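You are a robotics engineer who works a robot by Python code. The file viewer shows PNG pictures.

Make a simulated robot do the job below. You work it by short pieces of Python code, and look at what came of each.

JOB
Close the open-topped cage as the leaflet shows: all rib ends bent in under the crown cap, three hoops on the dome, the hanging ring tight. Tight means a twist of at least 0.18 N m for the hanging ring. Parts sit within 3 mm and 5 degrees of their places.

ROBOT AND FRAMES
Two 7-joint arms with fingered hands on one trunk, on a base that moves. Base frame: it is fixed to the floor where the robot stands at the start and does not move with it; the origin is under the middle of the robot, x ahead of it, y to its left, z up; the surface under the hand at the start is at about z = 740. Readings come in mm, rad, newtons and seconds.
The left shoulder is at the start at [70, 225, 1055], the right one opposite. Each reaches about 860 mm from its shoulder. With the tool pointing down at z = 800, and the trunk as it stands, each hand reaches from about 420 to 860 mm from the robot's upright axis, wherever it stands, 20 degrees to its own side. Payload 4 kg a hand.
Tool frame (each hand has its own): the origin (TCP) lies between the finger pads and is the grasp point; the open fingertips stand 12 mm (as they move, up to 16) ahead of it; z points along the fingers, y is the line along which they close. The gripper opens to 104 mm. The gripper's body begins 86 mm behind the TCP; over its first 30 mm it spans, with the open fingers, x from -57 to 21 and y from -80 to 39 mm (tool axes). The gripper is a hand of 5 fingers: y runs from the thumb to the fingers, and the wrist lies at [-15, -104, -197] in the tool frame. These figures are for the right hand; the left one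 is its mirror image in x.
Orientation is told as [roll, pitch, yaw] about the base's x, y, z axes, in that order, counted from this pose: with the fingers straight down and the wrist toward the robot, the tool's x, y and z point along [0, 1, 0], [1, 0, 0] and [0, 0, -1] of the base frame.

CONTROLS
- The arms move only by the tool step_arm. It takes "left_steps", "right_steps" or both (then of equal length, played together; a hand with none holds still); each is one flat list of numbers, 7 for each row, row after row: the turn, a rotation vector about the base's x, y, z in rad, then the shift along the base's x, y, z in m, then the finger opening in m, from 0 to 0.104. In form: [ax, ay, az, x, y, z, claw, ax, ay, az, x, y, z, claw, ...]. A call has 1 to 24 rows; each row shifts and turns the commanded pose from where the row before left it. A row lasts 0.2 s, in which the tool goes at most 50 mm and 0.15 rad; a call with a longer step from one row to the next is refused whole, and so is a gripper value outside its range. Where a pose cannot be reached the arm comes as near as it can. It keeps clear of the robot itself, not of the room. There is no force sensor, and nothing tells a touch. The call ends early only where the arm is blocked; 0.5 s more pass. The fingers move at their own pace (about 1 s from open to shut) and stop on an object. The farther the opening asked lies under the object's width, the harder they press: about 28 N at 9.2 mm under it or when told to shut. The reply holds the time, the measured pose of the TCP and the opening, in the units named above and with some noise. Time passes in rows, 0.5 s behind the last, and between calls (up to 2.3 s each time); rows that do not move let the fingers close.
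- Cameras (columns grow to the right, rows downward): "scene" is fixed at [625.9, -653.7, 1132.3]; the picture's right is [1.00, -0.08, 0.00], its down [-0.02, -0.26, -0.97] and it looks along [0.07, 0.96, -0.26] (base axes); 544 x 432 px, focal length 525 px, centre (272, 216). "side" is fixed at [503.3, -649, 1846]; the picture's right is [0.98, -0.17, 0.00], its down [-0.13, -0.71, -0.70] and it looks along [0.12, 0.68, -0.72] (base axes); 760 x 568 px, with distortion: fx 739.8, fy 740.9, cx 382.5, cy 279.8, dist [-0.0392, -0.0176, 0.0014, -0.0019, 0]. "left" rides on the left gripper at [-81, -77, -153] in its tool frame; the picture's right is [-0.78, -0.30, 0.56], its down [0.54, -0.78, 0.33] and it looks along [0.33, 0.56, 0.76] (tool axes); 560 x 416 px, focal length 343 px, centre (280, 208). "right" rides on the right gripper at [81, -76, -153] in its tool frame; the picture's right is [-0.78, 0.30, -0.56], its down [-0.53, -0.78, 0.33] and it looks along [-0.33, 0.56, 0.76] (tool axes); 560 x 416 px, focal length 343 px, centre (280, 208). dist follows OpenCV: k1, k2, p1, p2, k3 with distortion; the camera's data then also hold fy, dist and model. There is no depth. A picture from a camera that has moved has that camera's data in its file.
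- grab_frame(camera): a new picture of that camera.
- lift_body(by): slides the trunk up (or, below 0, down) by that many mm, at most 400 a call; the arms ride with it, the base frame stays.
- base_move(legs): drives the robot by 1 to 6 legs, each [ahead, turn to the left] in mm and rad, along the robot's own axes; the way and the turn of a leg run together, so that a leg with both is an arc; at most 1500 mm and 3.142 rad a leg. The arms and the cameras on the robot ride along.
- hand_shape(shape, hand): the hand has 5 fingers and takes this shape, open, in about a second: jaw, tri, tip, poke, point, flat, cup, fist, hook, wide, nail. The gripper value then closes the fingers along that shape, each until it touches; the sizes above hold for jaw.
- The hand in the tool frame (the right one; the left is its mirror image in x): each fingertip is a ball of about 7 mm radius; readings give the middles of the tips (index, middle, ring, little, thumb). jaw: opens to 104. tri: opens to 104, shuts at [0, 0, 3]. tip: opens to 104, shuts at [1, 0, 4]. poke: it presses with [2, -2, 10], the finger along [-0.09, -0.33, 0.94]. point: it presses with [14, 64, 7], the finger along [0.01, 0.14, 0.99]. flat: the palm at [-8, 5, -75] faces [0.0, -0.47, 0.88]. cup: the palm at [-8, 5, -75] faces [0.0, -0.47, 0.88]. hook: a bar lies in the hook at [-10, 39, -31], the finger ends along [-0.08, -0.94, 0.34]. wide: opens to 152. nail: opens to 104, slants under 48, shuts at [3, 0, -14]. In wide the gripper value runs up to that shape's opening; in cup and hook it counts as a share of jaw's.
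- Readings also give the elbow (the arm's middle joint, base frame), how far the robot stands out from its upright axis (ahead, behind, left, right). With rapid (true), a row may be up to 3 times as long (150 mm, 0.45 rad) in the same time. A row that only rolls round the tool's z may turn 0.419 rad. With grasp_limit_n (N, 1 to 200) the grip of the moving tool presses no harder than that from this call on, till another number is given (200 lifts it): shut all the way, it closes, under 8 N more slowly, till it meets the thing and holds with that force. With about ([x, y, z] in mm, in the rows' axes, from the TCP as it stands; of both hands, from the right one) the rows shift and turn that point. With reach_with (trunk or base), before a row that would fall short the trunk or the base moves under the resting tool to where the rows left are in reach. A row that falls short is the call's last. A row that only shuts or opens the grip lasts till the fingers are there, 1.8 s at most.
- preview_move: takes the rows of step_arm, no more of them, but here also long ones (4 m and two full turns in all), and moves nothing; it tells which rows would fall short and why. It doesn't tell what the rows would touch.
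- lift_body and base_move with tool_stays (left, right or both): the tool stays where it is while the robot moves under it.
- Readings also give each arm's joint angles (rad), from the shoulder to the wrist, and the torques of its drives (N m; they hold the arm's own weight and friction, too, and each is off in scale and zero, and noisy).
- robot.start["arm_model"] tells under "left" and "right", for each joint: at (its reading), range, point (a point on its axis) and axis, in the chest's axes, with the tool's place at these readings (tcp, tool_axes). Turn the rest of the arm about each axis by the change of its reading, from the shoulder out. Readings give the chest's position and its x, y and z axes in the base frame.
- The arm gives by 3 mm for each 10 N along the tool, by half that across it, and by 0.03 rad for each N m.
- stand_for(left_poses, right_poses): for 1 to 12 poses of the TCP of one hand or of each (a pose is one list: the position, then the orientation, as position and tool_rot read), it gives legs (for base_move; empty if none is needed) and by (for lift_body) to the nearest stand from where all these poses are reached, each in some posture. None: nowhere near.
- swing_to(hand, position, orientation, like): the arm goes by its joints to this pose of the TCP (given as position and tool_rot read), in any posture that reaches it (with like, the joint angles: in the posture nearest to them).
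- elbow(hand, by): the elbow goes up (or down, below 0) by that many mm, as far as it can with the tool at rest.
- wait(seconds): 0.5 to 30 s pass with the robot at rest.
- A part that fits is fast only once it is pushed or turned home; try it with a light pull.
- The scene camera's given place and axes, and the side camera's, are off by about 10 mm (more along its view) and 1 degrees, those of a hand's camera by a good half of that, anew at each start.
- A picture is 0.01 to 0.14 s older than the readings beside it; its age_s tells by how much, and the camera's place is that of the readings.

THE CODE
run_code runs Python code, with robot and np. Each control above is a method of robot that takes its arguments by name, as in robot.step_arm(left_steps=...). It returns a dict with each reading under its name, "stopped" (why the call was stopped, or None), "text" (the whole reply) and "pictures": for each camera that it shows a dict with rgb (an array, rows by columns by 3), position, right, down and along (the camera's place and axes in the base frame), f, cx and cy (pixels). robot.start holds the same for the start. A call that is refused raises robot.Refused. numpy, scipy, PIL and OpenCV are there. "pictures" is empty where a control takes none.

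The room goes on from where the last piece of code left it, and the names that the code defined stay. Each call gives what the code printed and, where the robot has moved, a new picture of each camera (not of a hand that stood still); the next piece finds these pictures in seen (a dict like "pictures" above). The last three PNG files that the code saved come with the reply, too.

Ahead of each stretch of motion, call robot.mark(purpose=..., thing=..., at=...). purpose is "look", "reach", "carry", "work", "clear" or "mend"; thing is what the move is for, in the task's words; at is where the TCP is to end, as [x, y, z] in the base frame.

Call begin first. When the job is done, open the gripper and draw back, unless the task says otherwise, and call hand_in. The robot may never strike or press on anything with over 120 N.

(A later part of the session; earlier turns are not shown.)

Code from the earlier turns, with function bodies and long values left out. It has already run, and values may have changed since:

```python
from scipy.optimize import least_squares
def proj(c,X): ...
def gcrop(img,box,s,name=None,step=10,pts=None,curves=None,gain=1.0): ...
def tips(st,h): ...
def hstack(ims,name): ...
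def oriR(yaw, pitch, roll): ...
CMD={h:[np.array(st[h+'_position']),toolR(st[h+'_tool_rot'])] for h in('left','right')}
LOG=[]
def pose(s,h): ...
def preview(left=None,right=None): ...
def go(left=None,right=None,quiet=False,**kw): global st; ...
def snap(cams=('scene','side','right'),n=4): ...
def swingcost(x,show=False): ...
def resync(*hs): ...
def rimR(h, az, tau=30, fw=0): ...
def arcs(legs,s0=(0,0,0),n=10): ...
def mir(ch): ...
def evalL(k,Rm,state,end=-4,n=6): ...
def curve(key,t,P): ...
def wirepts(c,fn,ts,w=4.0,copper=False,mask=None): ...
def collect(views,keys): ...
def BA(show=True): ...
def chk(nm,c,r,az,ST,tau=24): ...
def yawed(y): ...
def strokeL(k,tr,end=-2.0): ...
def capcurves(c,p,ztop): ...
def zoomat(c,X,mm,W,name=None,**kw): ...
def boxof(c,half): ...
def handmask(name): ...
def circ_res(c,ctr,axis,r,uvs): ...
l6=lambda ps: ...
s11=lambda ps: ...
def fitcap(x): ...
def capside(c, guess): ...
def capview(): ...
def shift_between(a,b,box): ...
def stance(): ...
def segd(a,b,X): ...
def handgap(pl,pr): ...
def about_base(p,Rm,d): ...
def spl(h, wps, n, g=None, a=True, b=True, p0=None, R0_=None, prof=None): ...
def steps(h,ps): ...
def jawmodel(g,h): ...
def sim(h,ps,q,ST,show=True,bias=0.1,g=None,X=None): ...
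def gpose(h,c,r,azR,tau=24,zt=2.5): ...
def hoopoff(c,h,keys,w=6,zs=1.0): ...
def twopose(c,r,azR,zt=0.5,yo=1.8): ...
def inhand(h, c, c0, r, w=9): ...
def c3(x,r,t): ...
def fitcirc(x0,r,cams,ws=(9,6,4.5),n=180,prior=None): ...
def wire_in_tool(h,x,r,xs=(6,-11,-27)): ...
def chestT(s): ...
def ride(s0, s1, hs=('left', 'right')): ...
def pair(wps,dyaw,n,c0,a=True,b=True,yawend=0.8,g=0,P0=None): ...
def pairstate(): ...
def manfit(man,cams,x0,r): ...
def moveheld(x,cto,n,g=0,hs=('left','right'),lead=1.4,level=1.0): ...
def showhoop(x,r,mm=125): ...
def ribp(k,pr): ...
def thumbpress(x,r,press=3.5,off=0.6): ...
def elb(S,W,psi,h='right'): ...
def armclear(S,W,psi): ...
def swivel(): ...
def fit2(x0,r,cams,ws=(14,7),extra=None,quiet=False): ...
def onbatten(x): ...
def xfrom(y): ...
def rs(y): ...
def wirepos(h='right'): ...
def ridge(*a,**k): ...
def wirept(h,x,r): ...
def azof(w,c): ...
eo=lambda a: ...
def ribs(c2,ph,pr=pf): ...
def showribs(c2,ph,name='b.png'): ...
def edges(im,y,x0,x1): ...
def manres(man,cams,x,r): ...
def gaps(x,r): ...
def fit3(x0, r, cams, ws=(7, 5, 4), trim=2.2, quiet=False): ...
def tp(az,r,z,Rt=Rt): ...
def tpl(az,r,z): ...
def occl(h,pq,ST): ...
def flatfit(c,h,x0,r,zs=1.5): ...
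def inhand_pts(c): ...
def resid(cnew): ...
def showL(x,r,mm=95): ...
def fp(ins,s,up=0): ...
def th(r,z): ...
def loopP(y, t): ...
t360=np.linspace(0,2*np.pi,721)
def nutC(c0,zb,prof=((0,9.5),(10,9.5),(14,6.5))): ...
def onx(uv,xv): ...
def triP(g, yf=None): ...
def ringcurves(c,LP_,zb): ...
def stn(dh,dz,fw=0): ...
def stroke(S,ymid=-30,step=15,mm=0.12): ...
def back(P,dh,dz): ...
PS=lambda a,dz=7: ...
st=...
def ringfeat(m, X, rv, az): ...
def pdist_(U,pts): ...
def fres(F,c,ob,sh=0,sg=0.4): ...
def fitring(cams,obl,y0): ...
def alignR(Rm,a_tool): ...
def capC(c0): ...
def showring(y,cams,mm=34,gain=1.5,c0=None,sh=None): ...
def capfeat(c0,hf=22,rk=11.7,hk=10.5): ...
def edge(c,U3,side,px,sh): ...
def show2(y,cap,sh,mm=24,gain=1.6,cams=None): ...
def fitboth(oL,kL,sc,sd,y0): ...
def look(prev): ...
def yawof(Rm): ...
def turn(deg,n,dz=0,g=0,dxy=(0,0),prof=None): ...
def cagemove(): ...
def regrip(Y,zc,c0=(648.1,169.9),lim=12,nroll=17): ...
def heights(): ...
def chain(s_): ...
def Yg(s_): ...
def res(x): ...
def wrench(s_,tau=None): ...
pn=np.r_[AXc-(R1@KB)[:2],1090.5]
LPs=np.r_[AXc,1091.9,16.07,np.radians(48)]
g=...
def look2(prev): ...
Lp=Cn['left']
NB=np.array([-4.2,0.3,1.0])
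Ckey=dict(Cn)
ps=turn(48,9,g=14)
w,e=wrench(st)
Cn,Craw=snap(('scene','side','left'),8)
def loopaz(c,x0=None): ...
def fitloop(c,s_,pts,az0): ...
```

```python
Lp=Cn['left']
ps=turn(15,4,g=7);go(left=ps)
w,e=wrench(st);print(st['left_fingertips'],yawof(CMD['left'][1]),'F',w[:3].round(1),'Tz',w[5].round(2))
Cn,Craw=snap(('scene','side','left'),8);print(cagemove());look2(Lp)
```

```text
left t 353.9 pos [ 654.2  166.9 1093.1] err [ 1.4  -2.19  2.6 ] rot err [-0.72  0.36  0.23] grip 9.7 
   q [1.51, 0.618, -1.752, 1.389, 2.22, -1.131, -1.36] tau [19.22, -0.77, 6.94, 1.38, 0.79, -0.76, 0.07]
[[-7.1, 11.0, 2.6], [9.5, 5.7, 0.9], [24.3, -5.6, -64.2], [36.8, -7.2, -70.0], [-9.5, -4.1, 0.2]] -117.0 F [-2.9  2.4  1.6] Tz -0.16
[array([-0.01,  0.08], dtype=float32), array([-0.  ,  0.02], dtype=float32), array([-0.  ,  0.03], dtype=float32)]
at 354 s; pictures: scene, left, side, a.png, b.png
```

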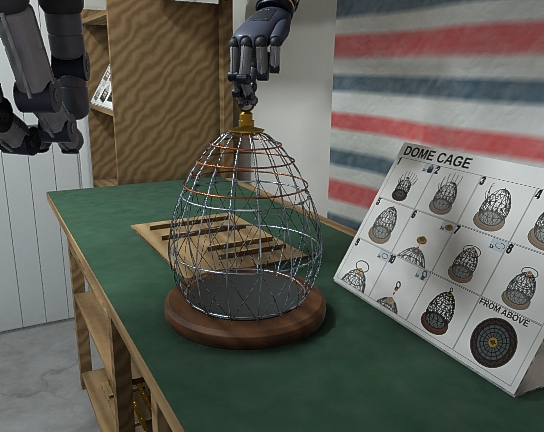

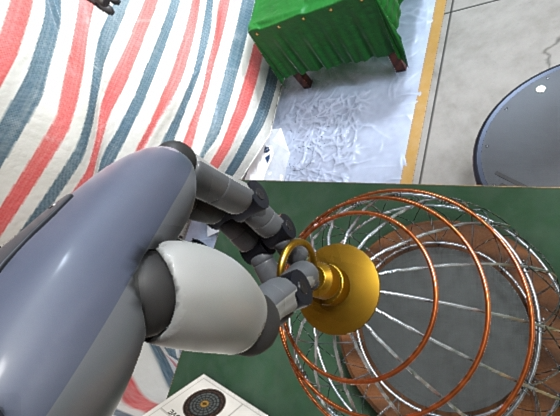

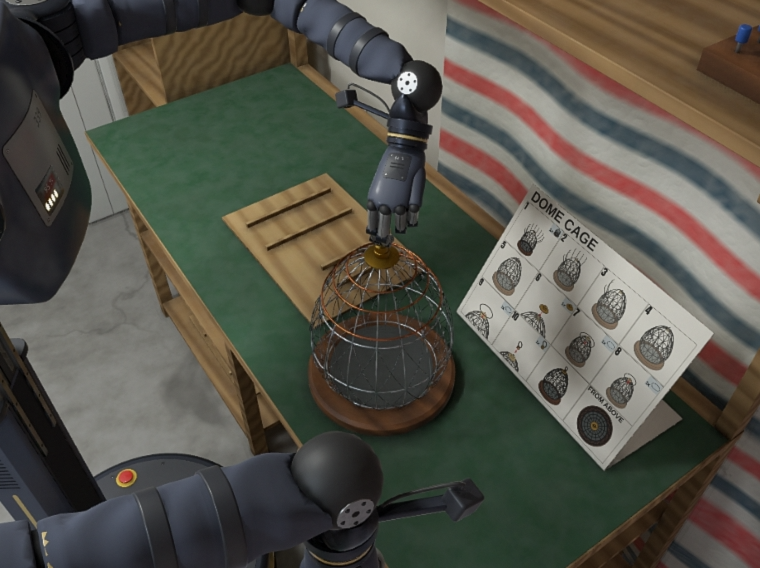

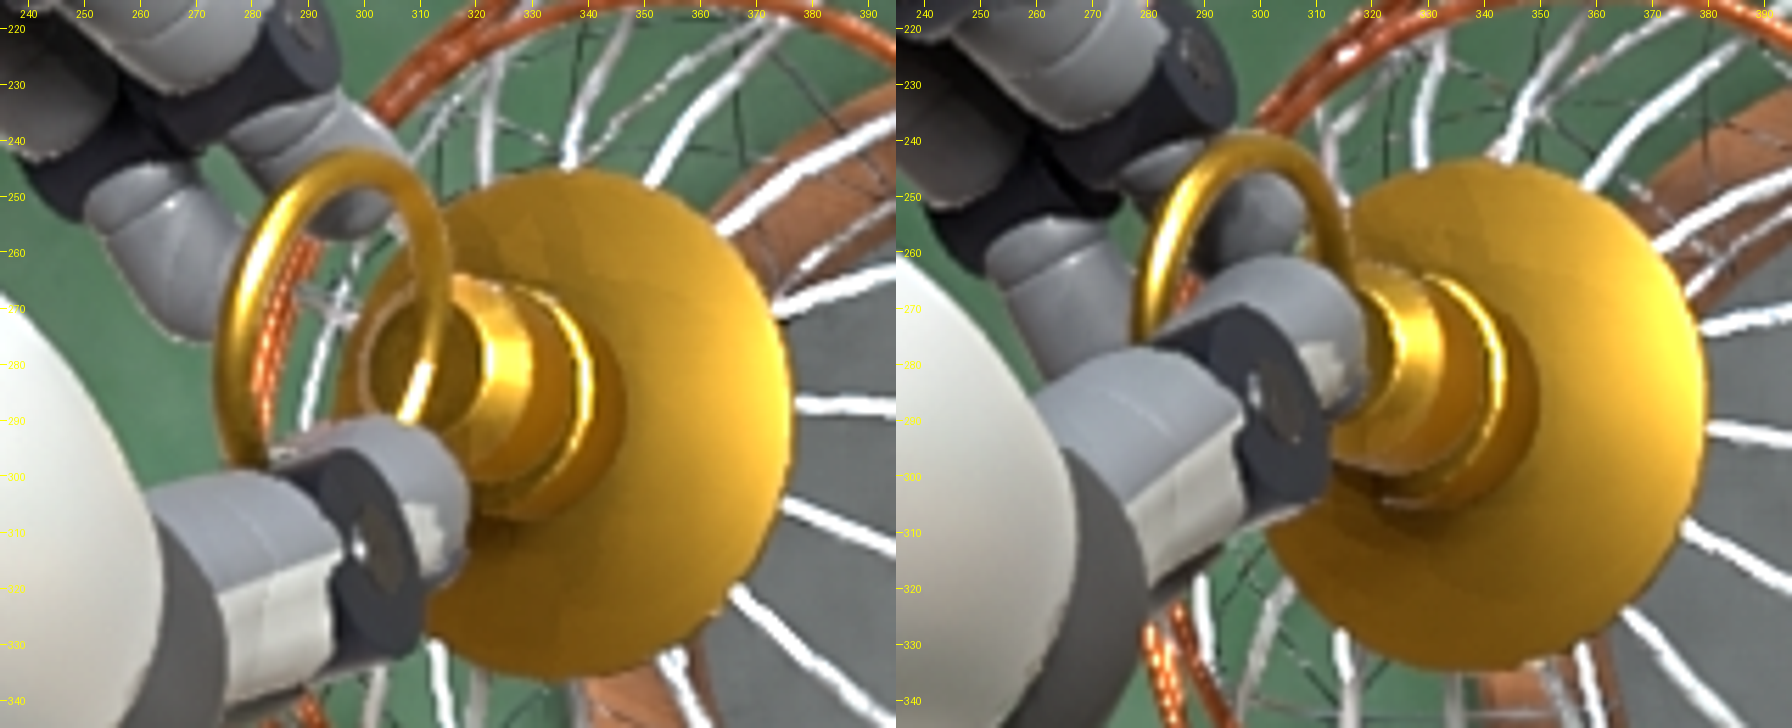

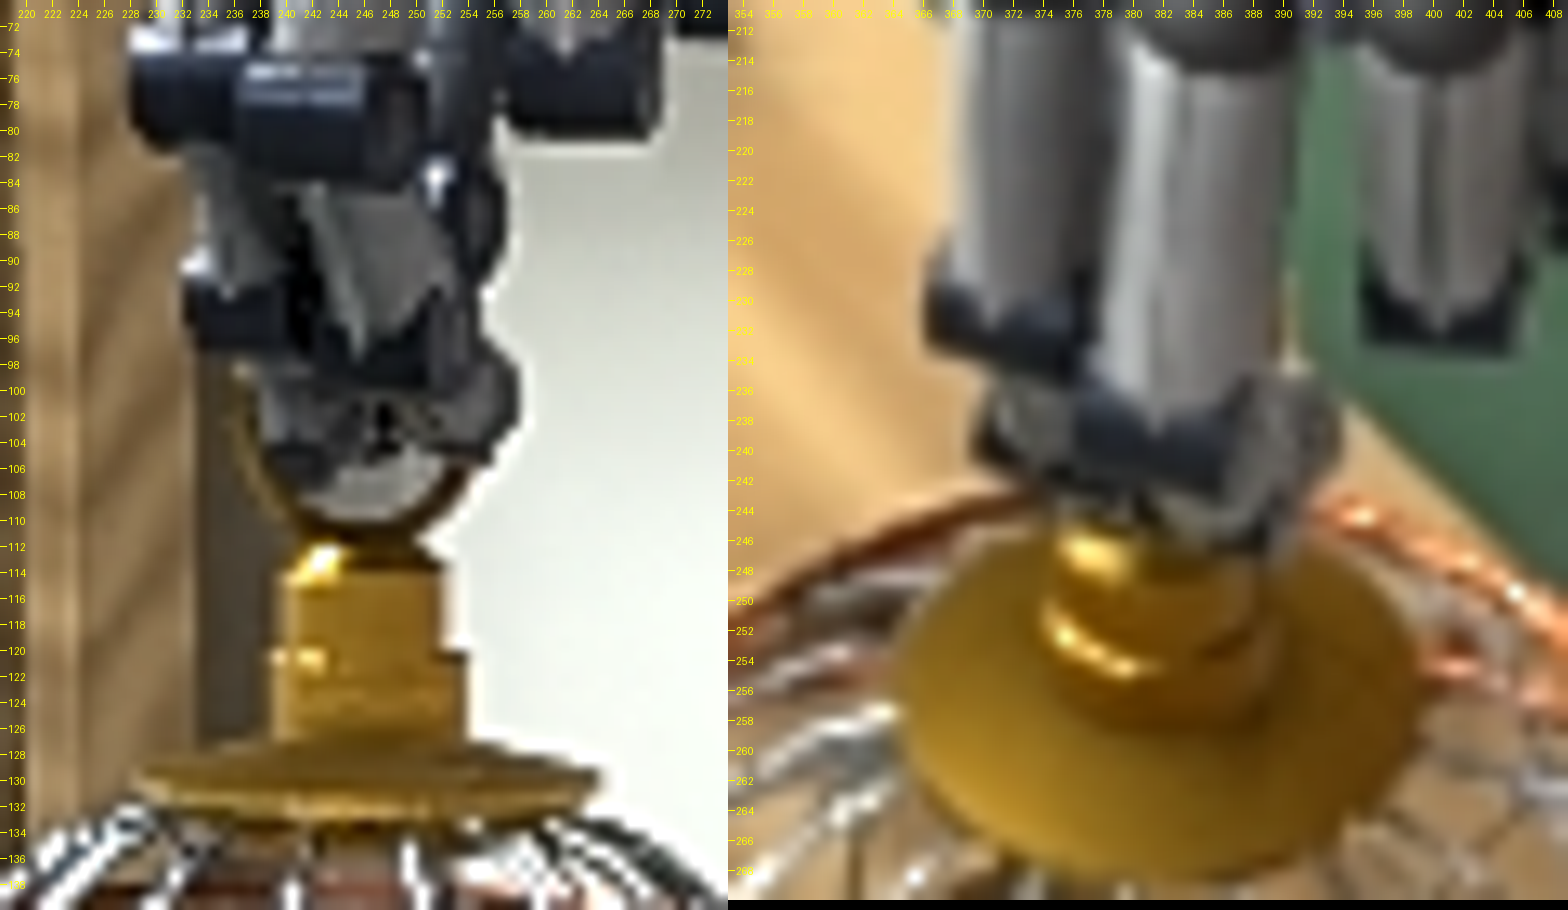

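```python
import inspect
Cn,Craw=snap(('scene','side','left'),4)
look2(Lp)
from PIL import Image
Image.fromarray(Cn['left']['rgb'].astype(np.uint8)).resize((1120,832),Image.LANCZOS).save('c.png')
print(wrench(st)); print(cagemove())
print(tips(st,'left') if 'tips' in globals() else None)
print(st['text'])
```

```text
(array([-2.88,  2.36,  1.56,  0.09, -0.03, -0.16]), array([0.54, 0.66, 0.72, 0.08, 0.08, 0.07]))
[array([-0.01,  0.07], dtype=float32), array([-0.01,  0.02], dtype=float32), array([-0.  ,  0.03], dtype=float32)]
[[ 642.89  160.25 1090.65]
 [ 660.11  157.52 1092.28]
 [ 678.82  161.76 1157.22]
 [ 690.74  157.63 1162.99]
 [ 647.56  174.84 1092.84]]
time: 353.9
left_position: [654.2, 166.9, 1093.1]
left_tool_rot: [0.0, -0.014, -2.038]
left_grip_width: 9.7
left_shape: tri
left_fingertips: [[-7.1, 11.0, 2.6], [9.5, 5.7, 0.9], [24.3, -5.6, -64.2], [36.8, -7.2, -70.0], [-9.5, -4.1, 0.2]]
left_joint angles: [1.51, 0.618, -1.752, 1.389, 2.22, -1.131, -1.36]
left_joint torques: [19.22, -0.77, 6.94, 1.38, 0.79, -0.76, 0.07]
left_elbow: [509.1, 479.0, 1358.7]
right_position: [534.3, -351.4, 1110.9]
right_tool_rot: [-0.002, 0.535, -1.716]
right_grip_width: 13.6
right_shape: jaw
right_fingertips: [[5.5, 14.3, 4.3], [-11.2, 13.3, 3.7], [-26.9, 14.6, 0.1], [-41.7, 15.6, -12.6], [0.2, -14.6, 3.3]]
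right_joint angles: [1.768, 1.3, -1.943, 1.731, -1.649, 1.433, -1.115]
right_joint torques: [8.95, -1.17, 9.11, -0.57, -0.08, -0.02, 0.17]
right_elbow: [220.7, -432.5, 1393.0]
left joints allow a turn about the tool's z of: [1.92, -0.873]
trunk travel left (down, up): [-876.0, 64.0]
robot x, y, heading: [114.7, 126.8, -0.125]
stands out: [637.0, 270.0, 474.0, 606.0]
chest position: [114.6, 127.0, 1379.2]
chest axes: [[0.9921, -0.1251, -0.0009], [0.1251, 0.9921, 0.0002], [0.0009, -0.0003, 1.0]]
at 354 s; pictures: a.png, b.png, c.png
```

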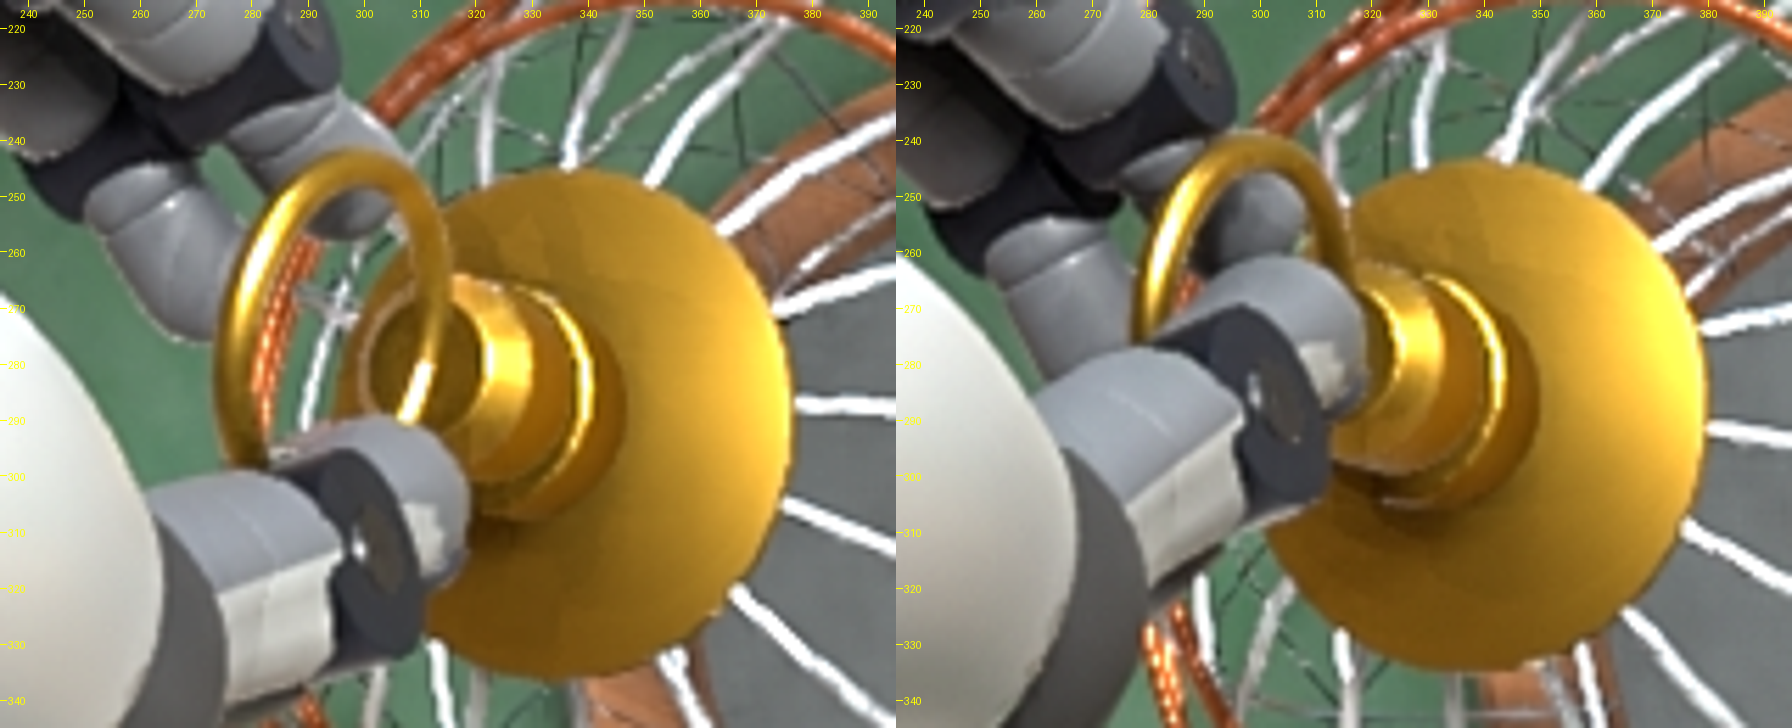

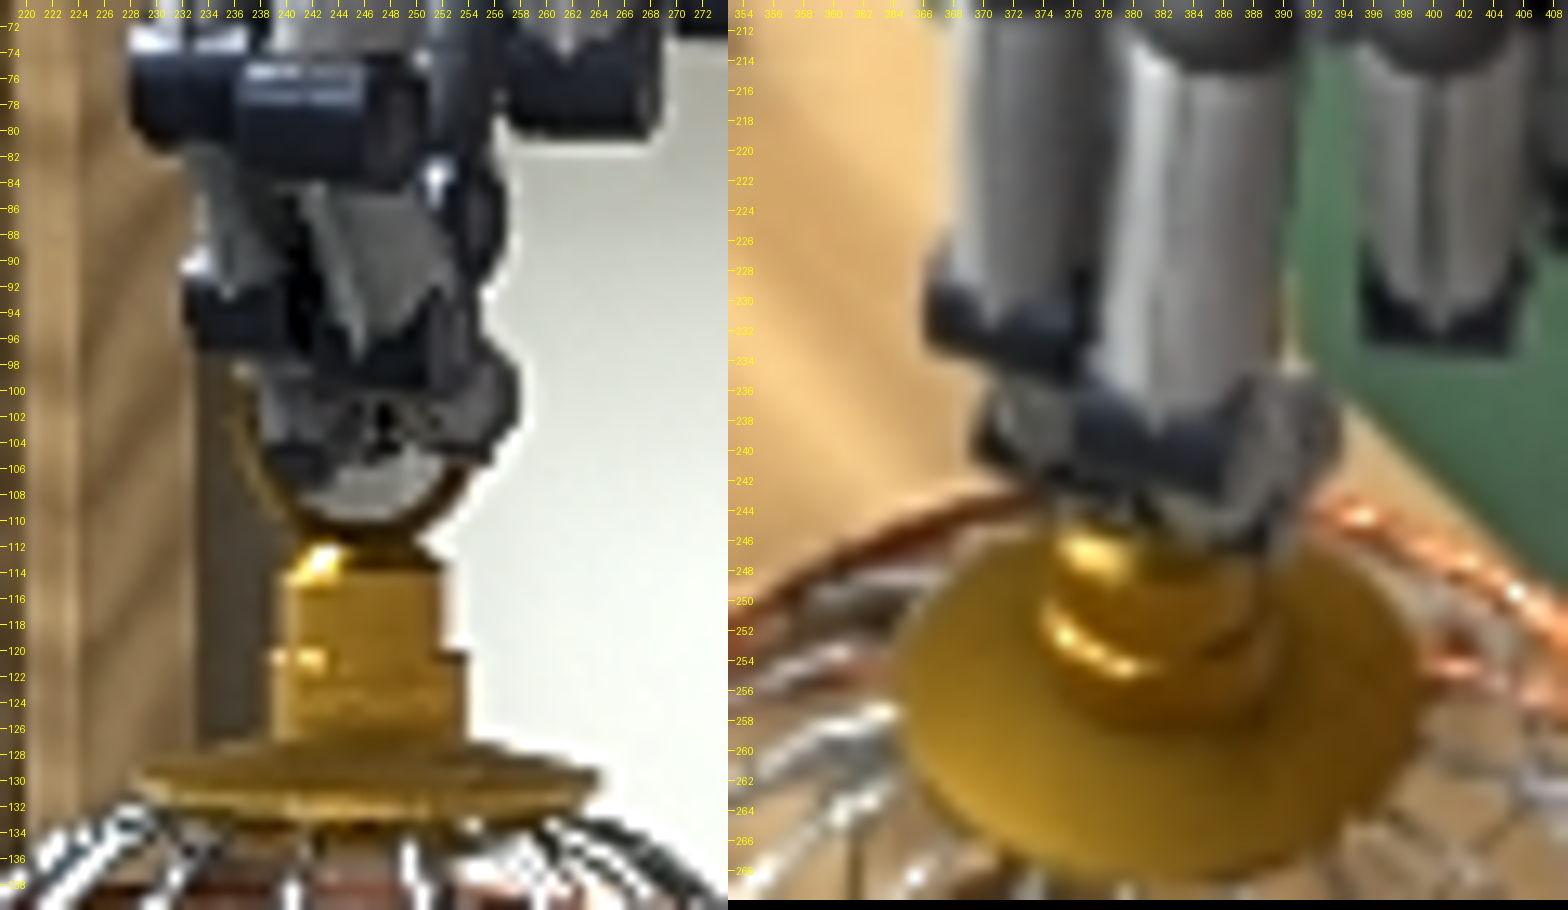

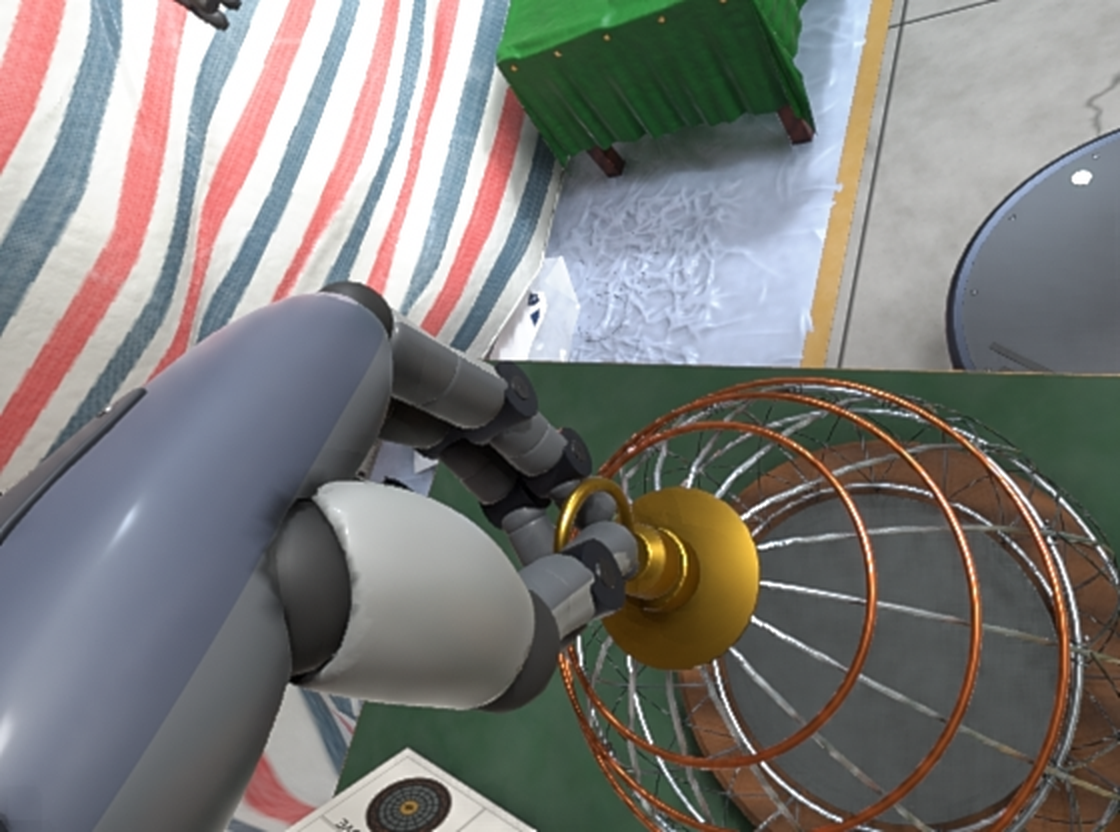

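```python
pp=[(1150,320),(1160,250),(1185,195),(1215,160),(1255,147),(1295,165),(1322,205),(1335,250)]
pts=[((a-896)/5.6+235-0.5,b/5.6+215-0.5) for a,b in pp]
y=fitloop(Cn['left'],st,pts,27)
print(y)
T=tips(st,'left')
c0=np.r_[y[:2],1091.9+y[3]];d=np.array([np.cos(y[2]),np.sin(y[2]),0]);n=np.array([-d[1],d[0],0])
for nm,t in zip(('idx','mid','ring','lit','th'),T):print(nm,np.round([(t-c0)@d,(t-c0)@n,(t-c0)[2]],1))
for s_ in LOG[-14:]:
    w,e=wrench(s_);print(s_['time'],round(yawof(pose(s_,'left')[1]),1),s_['left_grip_width'],w.round(2),s_['left_joint torques'][-3:])
```

```text
az 30.8 psi 32.5 centre [649.5 169. ] in tool [-5.1  0.2  1.1]
[649.5  168.98   0.54   0.06]
idx [-10.1  -4.1  -1.3]
mid [  3.3 -15.3   0.3]
ring [ 21.5 -21.2  65.3]
lit [ 29.6 -30.8  71. ]
th [1.3 6.  0.9]
309.6 -157.2 12.1 [-1.55  0.59  2.82  0.05 -0.01 -0.12] [1.06, -1.02, 0.05]
311.6 154.7 13.0 [-0.78  1.46  3.2   0.05 -0.03 -0.14] [0.36, -1.61, 0.03]
319.2 61.0 14.3 [ 0.9   0.1   1.51  0.02  0.02 -0.01] [-0.53, -0.98, 0.04]
322.0 -9.3 14.0 [ 1.03 -3.41  2.18 -0.04  0.02 -0.14] [-1.09, 0.87, 0.1]
325.0 -89.3 14.1 [-3.08 -1.05 -0.4   0.02 -0.01 -0.1 ] [0.84, 0.25, 0.07]
327.4 -149.1 13.7 [-1.77 -1.49  1.26  0.07 -0.02 -0.04] [1.3, -0.43, 0.06]
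329.8 154.8 12.7 [-0.74 -0.63 -0.21  0.03 -0.01 -0.04] [0.59, -0.87, -0.02]
336.7 -14.2 16.2 [ 0.21 -0.42  1.42  0.    0.01  0.  ] [-0.7, 0.29, 0.05]
339.6 -84.4 15.4 [ 0.71 -3.   -0.54  0.01  0.01 -0.04] [0.57, 1.27, 0.01]
342.1 -149.0 14.5 [-0.73 -2.73 -0.66  0.05 -0.02 -0.05] [1.2, 0.05, -0.05]
344.5 154.5 11.9 [-0.15  2.99  0.74  0.05 -0.01 -0.15] [-0.04, -1.62, 0.06]
350.1 -54.3 12.7 [ 0.65 -0.43 -1.07  0.   -0.    0.03] [-0.07, 0.93, 0.03]
352.4 -101.8 14.0 [-1.03  0.95 -1.15  0.04 -0.03 -0.08] [0.43, 0.1, -0.01]
353.9 -116.8 9.7 [-2.88  2.36  1.56  0.09 -0.03 -0.16] [0.79, -0.76, 0.07]
at 354 s; pictures: none, as the robot has not moved
```

```python
for s_ in LOG[-4:]:
    p_,R_=pose(s_,'left');print(s_['time'],p_,round(yawof(R_),1),s_['left_grip_width'],np.array(s_['left_fingertips'])[[0,1,4]].tolist())
p0,R0=CMD['left'];print('cmd centre',p0+R0@NB)
def clr(p,Rm,g,az,c=(648.5,170.7,1089.4)):
    L=loopP(np.r_[c,16.07,np.radians(az)],np.linspace(0,2*np.pi,180));Lt=(L-p)@Rm
    yv=g/2+7.3;o=[]
    ch=[[((x_,yv,3.7),7),((x_,yv+9.5,-12.3),7.7),((x_,yv+19,-34),8.5)] for x_ in(-9,9)]+[[((0,-yv-.5,2.7),8),((0,-yv-10.5,-22.3),9)]]
    for c_ in ch:
        m=99
        for (a,ra),(b,rb) in zip(c_[:-1],c_[1:]):
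            for f in np.linspace(0,1,15):
                q=np.array(a)*(1-f)+np.array(b)*f;m=min(m,np.linalg.norm(Lt-q,axis=1).min()-(ra*(1-f)+rb*f)-1.7)
        o.append(round(m,1))
    return o
Y0=yawof(R0);Y1=30.8+90-180;c0=p0+R0@NB
ZP=1105.8
fr=np.array([.08,.22,.365,.51,.655,.8,.93,1]);fz=[0,0,.05,.25,.55,.8,.95,1];gs=[8,12,18,22,22,22,20,16]
psD=[]
for f,z_,g in zip(fr,fz,gs):
    Rm=oriR(Y0+(Y1-Y0)*f,0,0);p=c0-Rm@NB;p[2]=p0[2]+(ZP-p0[2])*z_
    psD.append((p,Rm,g));print(round(yawof(Rm),1),p,g,clr(p,Rm,g,30.8))
print(clr(p0,R0,7,30.8))
print(preview(left=psD))
```

```text
344.5 [ 649.9  165.2 1075. ] 154.5 11.9 [[-9.2, 16.6, 4.3], [9.1, 12.0, 3.4], [3.7, -9.8, 2.3]]
350.1 [ 651.1  172.7 1092.5] -54.3 12.7 [[-7.5, 13.6, 3.8], [9.0, 13.1, 3.9], [0.2, -14.2, 2.4]]
352.4 [ 652.2  168.8 1092.9] -101.8 14.0 [[-9.5, 15.7, 4.8], [8.1, 14.5, 4.2], [-2.4, -16.2, 4.4]]
353.9 [ 654.2  166.9 1093.1] -116.8 9.7 [[-7.1, 11.0, 2.6], [9.5, 5.7, 0.9], [-9.5, -4.1, 0.2]]
cmd centre [ 648.92  170.73 1089.5 ]
130.6 [ 645.93  167.77 1090.5 ] 8 [np.float64(7.8), np.float64(-0.2), np.float64(8.3)]
138.7 [ 646.37  167.38 1090.5 ] 12 [np.float64(10.4), np.float64(-0.6), np.float64(10.0)]
147.1 [ 646.89  167.04 1091.27] 18 [np.float64(12.2), np.float64(-0.0), np.float64(11.3)]
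155.5 [ 647.45  166.79 1094.33] 22 [np.float64(11.3), np.float64(-0.2), np.float64(10.2)]
163.9 [ 648.04  166.62 1098.91] 22 [np.float64(8.6), np.float64(-1.3), np.float64(7.7)]
172.2 [ 648.65  166.53 1102.74] 22 [np.float64(6.2), np.float64(-0.8), np.float64(5.7)]
179.8 [ 649.2   166.53 1105.03] 20 [np.float64(4.0), np.float64(-0.2), np.float64(3.7)]
-176.2 [ 649.5   166.56 1105.8 ] 16 [np.float64(2.2), np.float64(-0.2), np.float64(1.9)]
[np.float64(-5.0), np.float64(11.9), np.float64(-6.1)]
every row is in reach
at 354 s; pictures: scene, side
```

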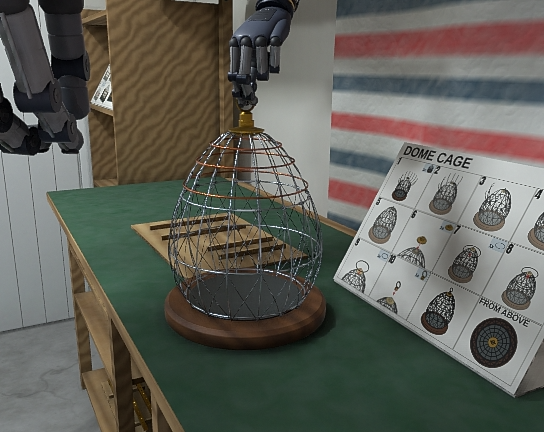

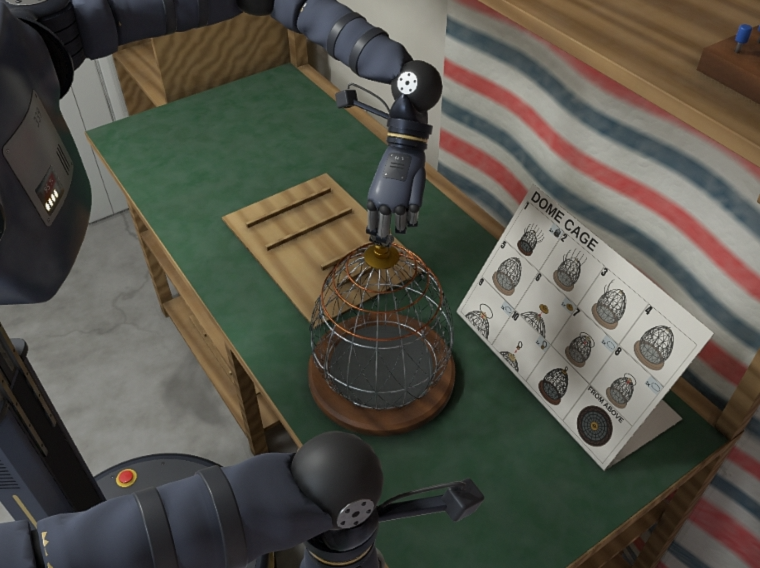

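```python
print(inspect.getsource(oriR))
import types,dis
mine={'p0','R0','c0','d','n','T','y','f','fr','fz','gs','pp','pts','w','e','Y0','Y1','ZP','Rm','p','g','z_','clr','psD','t','nm','p_','R_','s_','Image'}
def gl(co):
    s={i.argval for i in dis.get_instructions(co) if i.opname=='LOAD_GLOBAL'}
    for k in co.co_consts:
        if isinstance(k,types.CodeType):s|=gl(k)
    return s
for k,v in list(globals().items()):
    if isinstance(v,types.FunctionType) and v.__globals__ is globals():
        u=gl(v.__code__)&(mine-{'Image'})
        if u:print(k,u)
```

```text
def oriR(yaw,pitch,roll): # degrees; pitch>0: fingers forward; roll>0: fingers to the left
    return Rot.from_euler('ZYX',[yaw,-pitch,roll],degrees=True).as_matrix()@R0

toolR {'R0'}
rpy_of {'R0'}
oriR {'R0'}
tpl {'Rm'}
at 354 s; pictures: none, as the robot has not moved
```

```python
R0=np.array([[0,1,0],[1,0,0],[0,0,-1.]])
pA,RA=CMD['left'];print(yawof(RA),np.abs(oriR(yawof(RA),0,0)-RA).max())
Y0=yawof(RA);cA=pA+RA@NB
cB=np.array([648.3,170.7,0])
psD=[]
for f,z_,g in zip(fr,fz,gs):
    Rq=oriR(Y0+(Y1-Y0)*f,0,0);p=cA*(1-f)+cB*f-Rq@NB;p[2]=pA[2]+(ZP-pA[2])*z_
    psD.append((p,Rq,g));print(round(yawof(Rq),1),p,g,clr(p,Rq,g,30.8))
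print(preview(left=psD))
# where the stud stood in the tool frame at the earlier, unloaded pose
p_,R_=pose(LOG[-3],'left');print(p_+R_@NB)
```

```text
-117.0 1.1102230246251565e-16
-112.4 [ 652.87  169.41 1090.5 ] 8 [np.float64(-3.8), np.float64(12.9), np.float64(-4.7)]
-104.3 [ 652.93  169.98 1090.5 ] 12 [np.float64(-1.9), np.float64(14.3), np.float64(-2.3)]
-95.9 [ 652.9   170.59 1091.27] 18 [np.float64(1.7), np.float64(16.3), np.float64(1.7)]
-87.5 [ 652.79  171.2  1094.33] 22 [np.float64(5.3), np.float64(16.8), np.float64(5.4)]
-79.1 [ 652.58  171.8  1098.91] 22 [np.float64(7.1), np.float64(14.0), np.float64(7.2)]
-70.8 [ 652.29  172.37 1102.74] 22 [np.float64(8.3), np.float64(11.7), np.float64(8.4)]
-63.2 [ 651.96  172.86 1105.03] 20 [np.float64(8.0), np.float64(9.1), np.float64(8.3)]
-59.2 [ 651.75  173.11 1105.8 ] 16 [np.float64(6.4), np.float64(6.3), np.float64(6.6)]
every row is in reach
[ 647.87  169.99 1091.52]
at 354 s; pictures: scene, side
```

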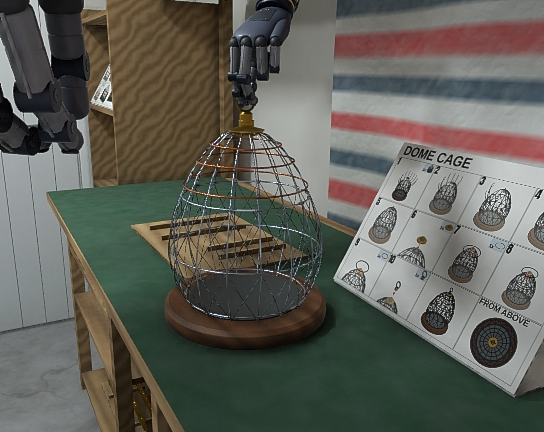

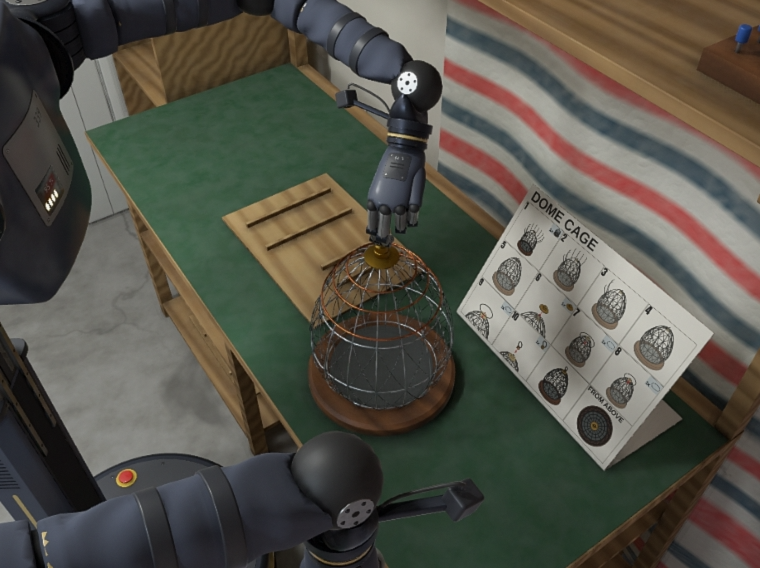

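```python
Y1=-67;cB=np.array([648.6,170.7,0])
fr=np.array([.09,.255,.42,.585,.75,.91,1]);fz=[0,0,.05,.3,.62,.9,1];gs=[8,12,18,22,22,20,14]
psD=[]
for f,z_,g in zip(fr,fz,gs):
    Rq=oriR(Y0+(Y1-Y0)*f,0,0);p=cA*(1-f)+cB*f-Rq@NB;p[2]=pA[2]+(ZP-pA[2])*z_
    psD.append((p,Rq,g));print(round(yawof(Rq),1),p,g,clr(p,Rq,g,30.8))
robot.mark(purpose='reach',thing='hanging ring',at=(psD[-1][0]+[0,0,2.3]).round(1).tolist())
Lp=Cn['left']
go(left=psD)
Cn,Craw=snap(('scene','side','left'),4)
look2(Lp)
print(wrench(st)[0],cagemove(),st['left_fingertips'])
```

```text
-112.5 [ 652.89  169.4  1090.5 ] 8 [np.float64(-3.8), np.float64(12.9), np.float64(-4.8)]
-104.2 [ 652.98  169.98 1090.5 ] 12 [np.float64(-1.8), np.float64(14.3), np.float64(-2.3)]
-96.0 [ 652.99  170.58 1091.27] 18 [np.float64(1.7), np.float64(16.3), np.float64(1.6)]
-87.8 [ 652.92  171.18 1095.09] 22 [np.float64(5.3), np.float64(16.7), np.float64(5.2)]
-79.5 [ 652.75  171.77 1099.99] 22 [np.float64(7.0), np.float64(13.9), np.float64(6.9)]
-71.5 [ 652.52  172.32 1104.27] 20 [np.float64(7.1), np.float64(10.8), np.float64(7.1)]
-67.0 [ 652.35  172.62 1105.8 ] 14 [np.float64(4.7), np.float64(7.0), np.float64(4.7)]
left t 356.4 pos [ 651.2  171.5 1108.8] err [-1.15 -1.12  3.  ] rot err [-0.27  0.2  -0.21] grip 13.0 
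   q [1.763, 0.768, -2.073, 1.815, 1.682, -0.532, -0.086] tau [16.44, -1.52, 7.3, -1.01, 0.1, 1.01, -0.01]
[ 0.48 -0.34 -1.01  0.01  0.   -0.02] [array([0.  , 0.09], dtype=float32), array([0.01, 0.01], dtype=float32), array([-0.02,  0.03], dtype=float32)] [[-8.8, 13.1, 4.0], [8.9, 14.4, 3.8], [25.0, -7.0, -55.5], [36.6, -7.9, -60.7], [0.1, -14.7, 3.0]]
at 356 s; pictures: scene, left, side, a.png, b.png
```

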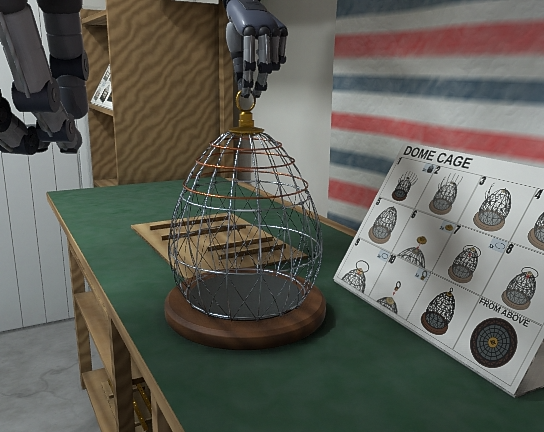

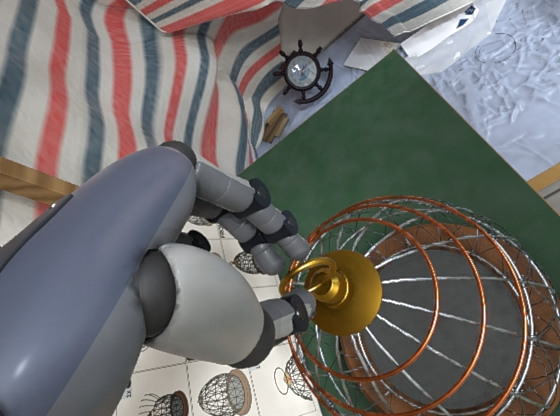

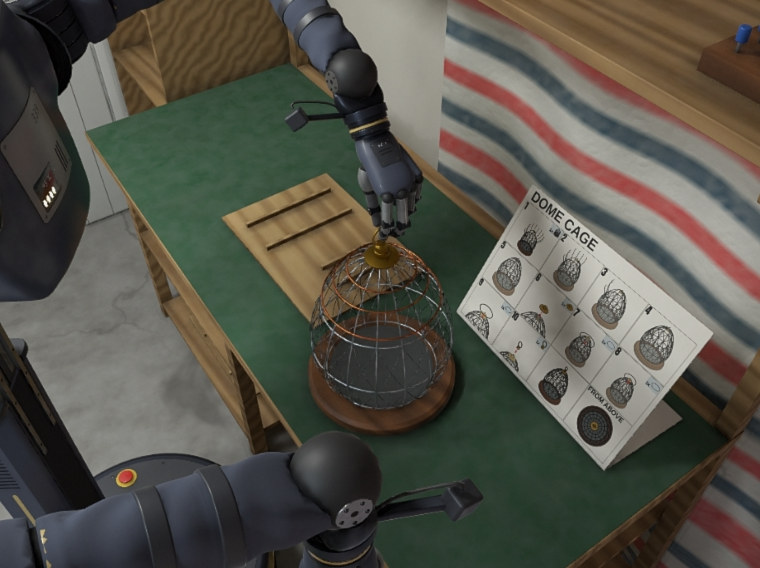

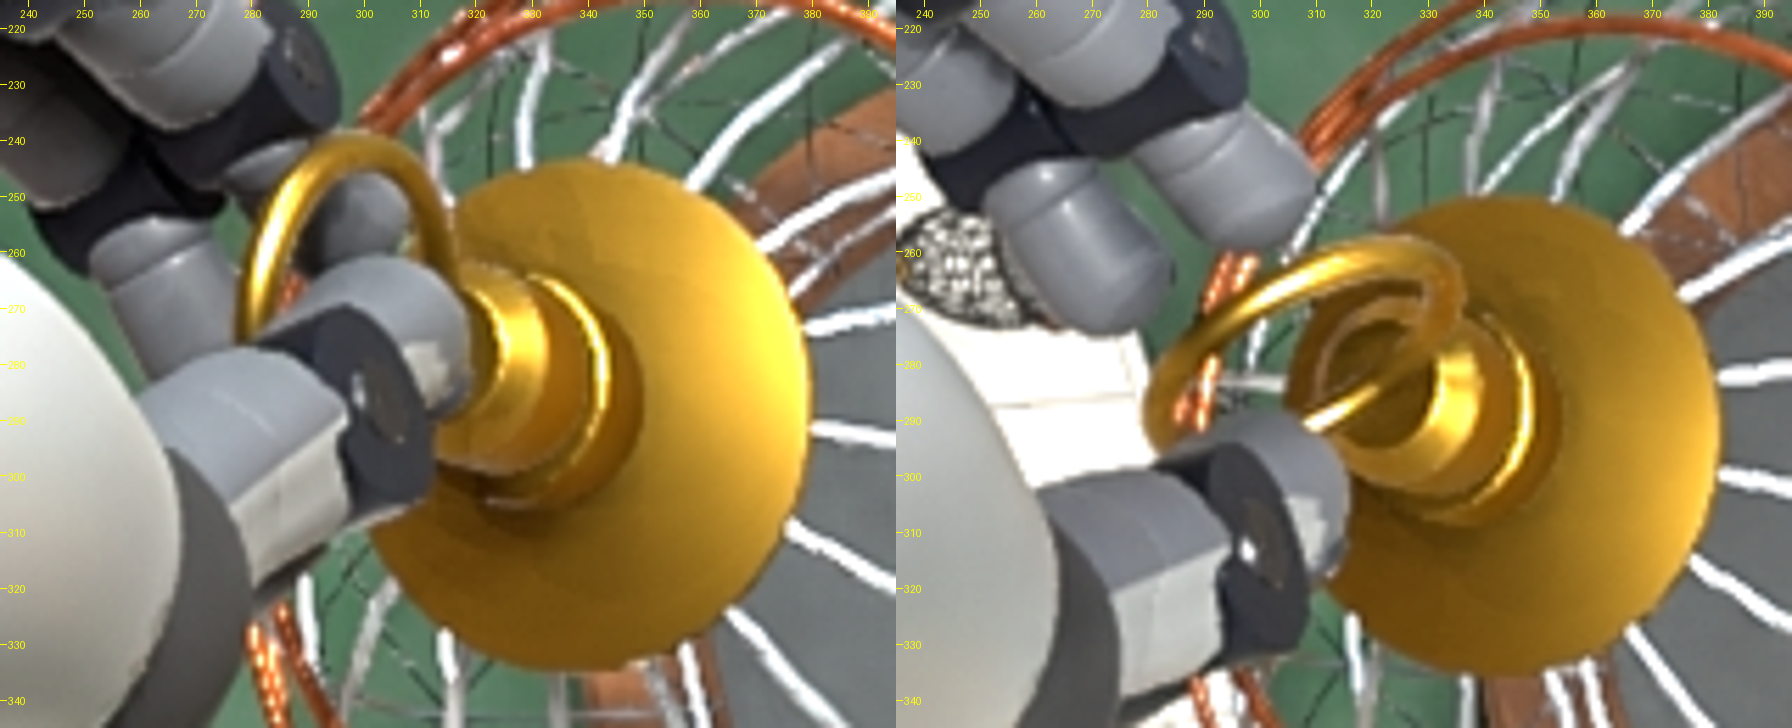

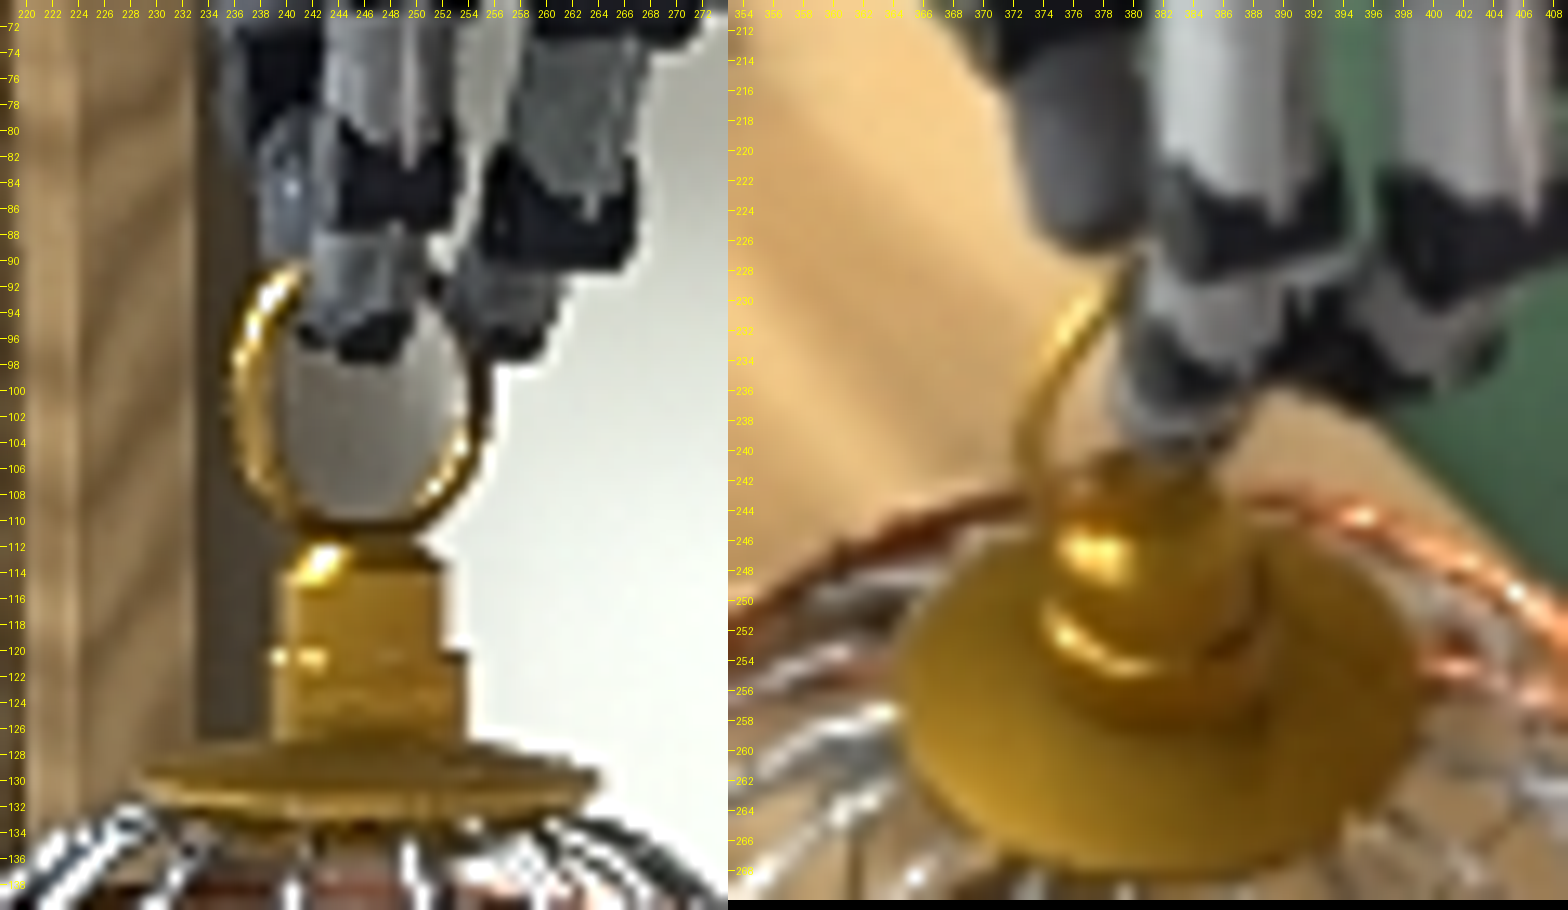

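```python
pp=[(1162,410),(1172,372),(1210,328),(1270,292),(1340,263),(1400,255),(1438,272),(1445,305),(1418,355),(1370,392),(1322,420)]
pts=[((a-896)/5.6+235-0.5,b/5.6+215-0.5) for a,b in pp]
y=fitloop(Cn['left'],st,pts,30)
def reltips(y):
    T=tips(st,'left');cc_=np.r_[y[:2],1091.9+y[3]];d=np.array([np.cos(y[2]),np.sin(y[2]),0]);n=np.array([-d[1],d[0],0])
    for nm,t in zip(('idx','mid','th'),T[[0,1,4]]):print(nm,np.round([(t-cc_)@d,(t-cc_)@n,(t-cc_)[2]],1),'radial',np.hypot((t-cc_)@d,(t-cc_)[2]).round(1))
reltips(y)
print(pdist_(proj(Cn['left'],loopP(np.r_[y[:2],1091.9+y[3],16.07,y[2]],t360)),np.array(pts)).round(2))
print(proj(Cn['left'],tips(st,'left')[[0,1,4]]))
```

```text
az 30.7 psi 82.1 centre [648.7 167.7] in tool [-3.7  2.5 17.1]
idx [-6.4 -9.8 13.2] radial 14.6
mid [ 10.9 -13.5  13.3] radial 17.2
th [ 6.2 16.5 14. ] radial 15.3
[0.83 0.35 0.83 0.14 0.08 0.04 0.55 0.04 0.71 0.14 0.04]
[[296.27 252.2 ]
 [270.38 265.65]
 [299.03 307.42]]
at 356 s; pictures: none, as the robot has not moved
```

```python
from PIL import ImageDraw
def circ(c,r,z):return np.c_[c[0]+r*np.cos(t360),c[1]+r*np.sin(t360),np.full(len(t360),z)]
def ovl(cam,sets,box,sc):
    im=Image.fromarray(np.clip(cam['rgb']*1.4,0,255).astype(np.uint8)).crop(box);im=im.resize((im.width*sc,im.height*sc),Image.BICUBIC);dr=ImageDraw.Draw(im)
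    for P,col in sets:
        for u,v in proj(cam,P):
            a,b=(u+.5-box[0])*sc,(v+.5-box[1])*sc;dr.ellipse([a-1,b-1,a+1,b+1],fill=col)
    return im
ims=[]
for cam in (Lp,Cn['left']):
    S=[]
    for c_,col in(((648.3,170),'red'),((648.7,167.7),'cyan')):
        S+=[(loopP(np.r_[c_,1091.9,16.07,np.radians(30.7)],t360)[::4],col),(circ(c_,12,1062.5)[::5],col),(circ(c_,28,1047)[::3],col)]
    ims.append(ovl(cam,S,(250,225,395,345),6))
o=Image.new('RGB',(ims[0].width*2,ims[0].height));o.paste(ims[0],(0,0));o.paste(ims[1],(ims[0].width,0));o.save('a.png')
print(pose(st,'left'));print(Cn['left']['position'],[ (robot.grab_frame(camera='left')['pictures']['left']['position']) for i in range(3)])
```

```text
(array([ 651.2,  171.5, 1108.8]), array([[ 0.92,  0.39, -0.  ],
       [ 0.39, -0.92, -0.  ],
       [-0.  ,  0.  , -1.  ]]))
[ 553.57  205.13 1258.99] [array([ 547.1,  209.7, 1260.9]), array([ 547.1,  209.7, 1260.9]), array([ 547.1,  209.7, 1260.9])]
at 356 s; pictures: a.png
```

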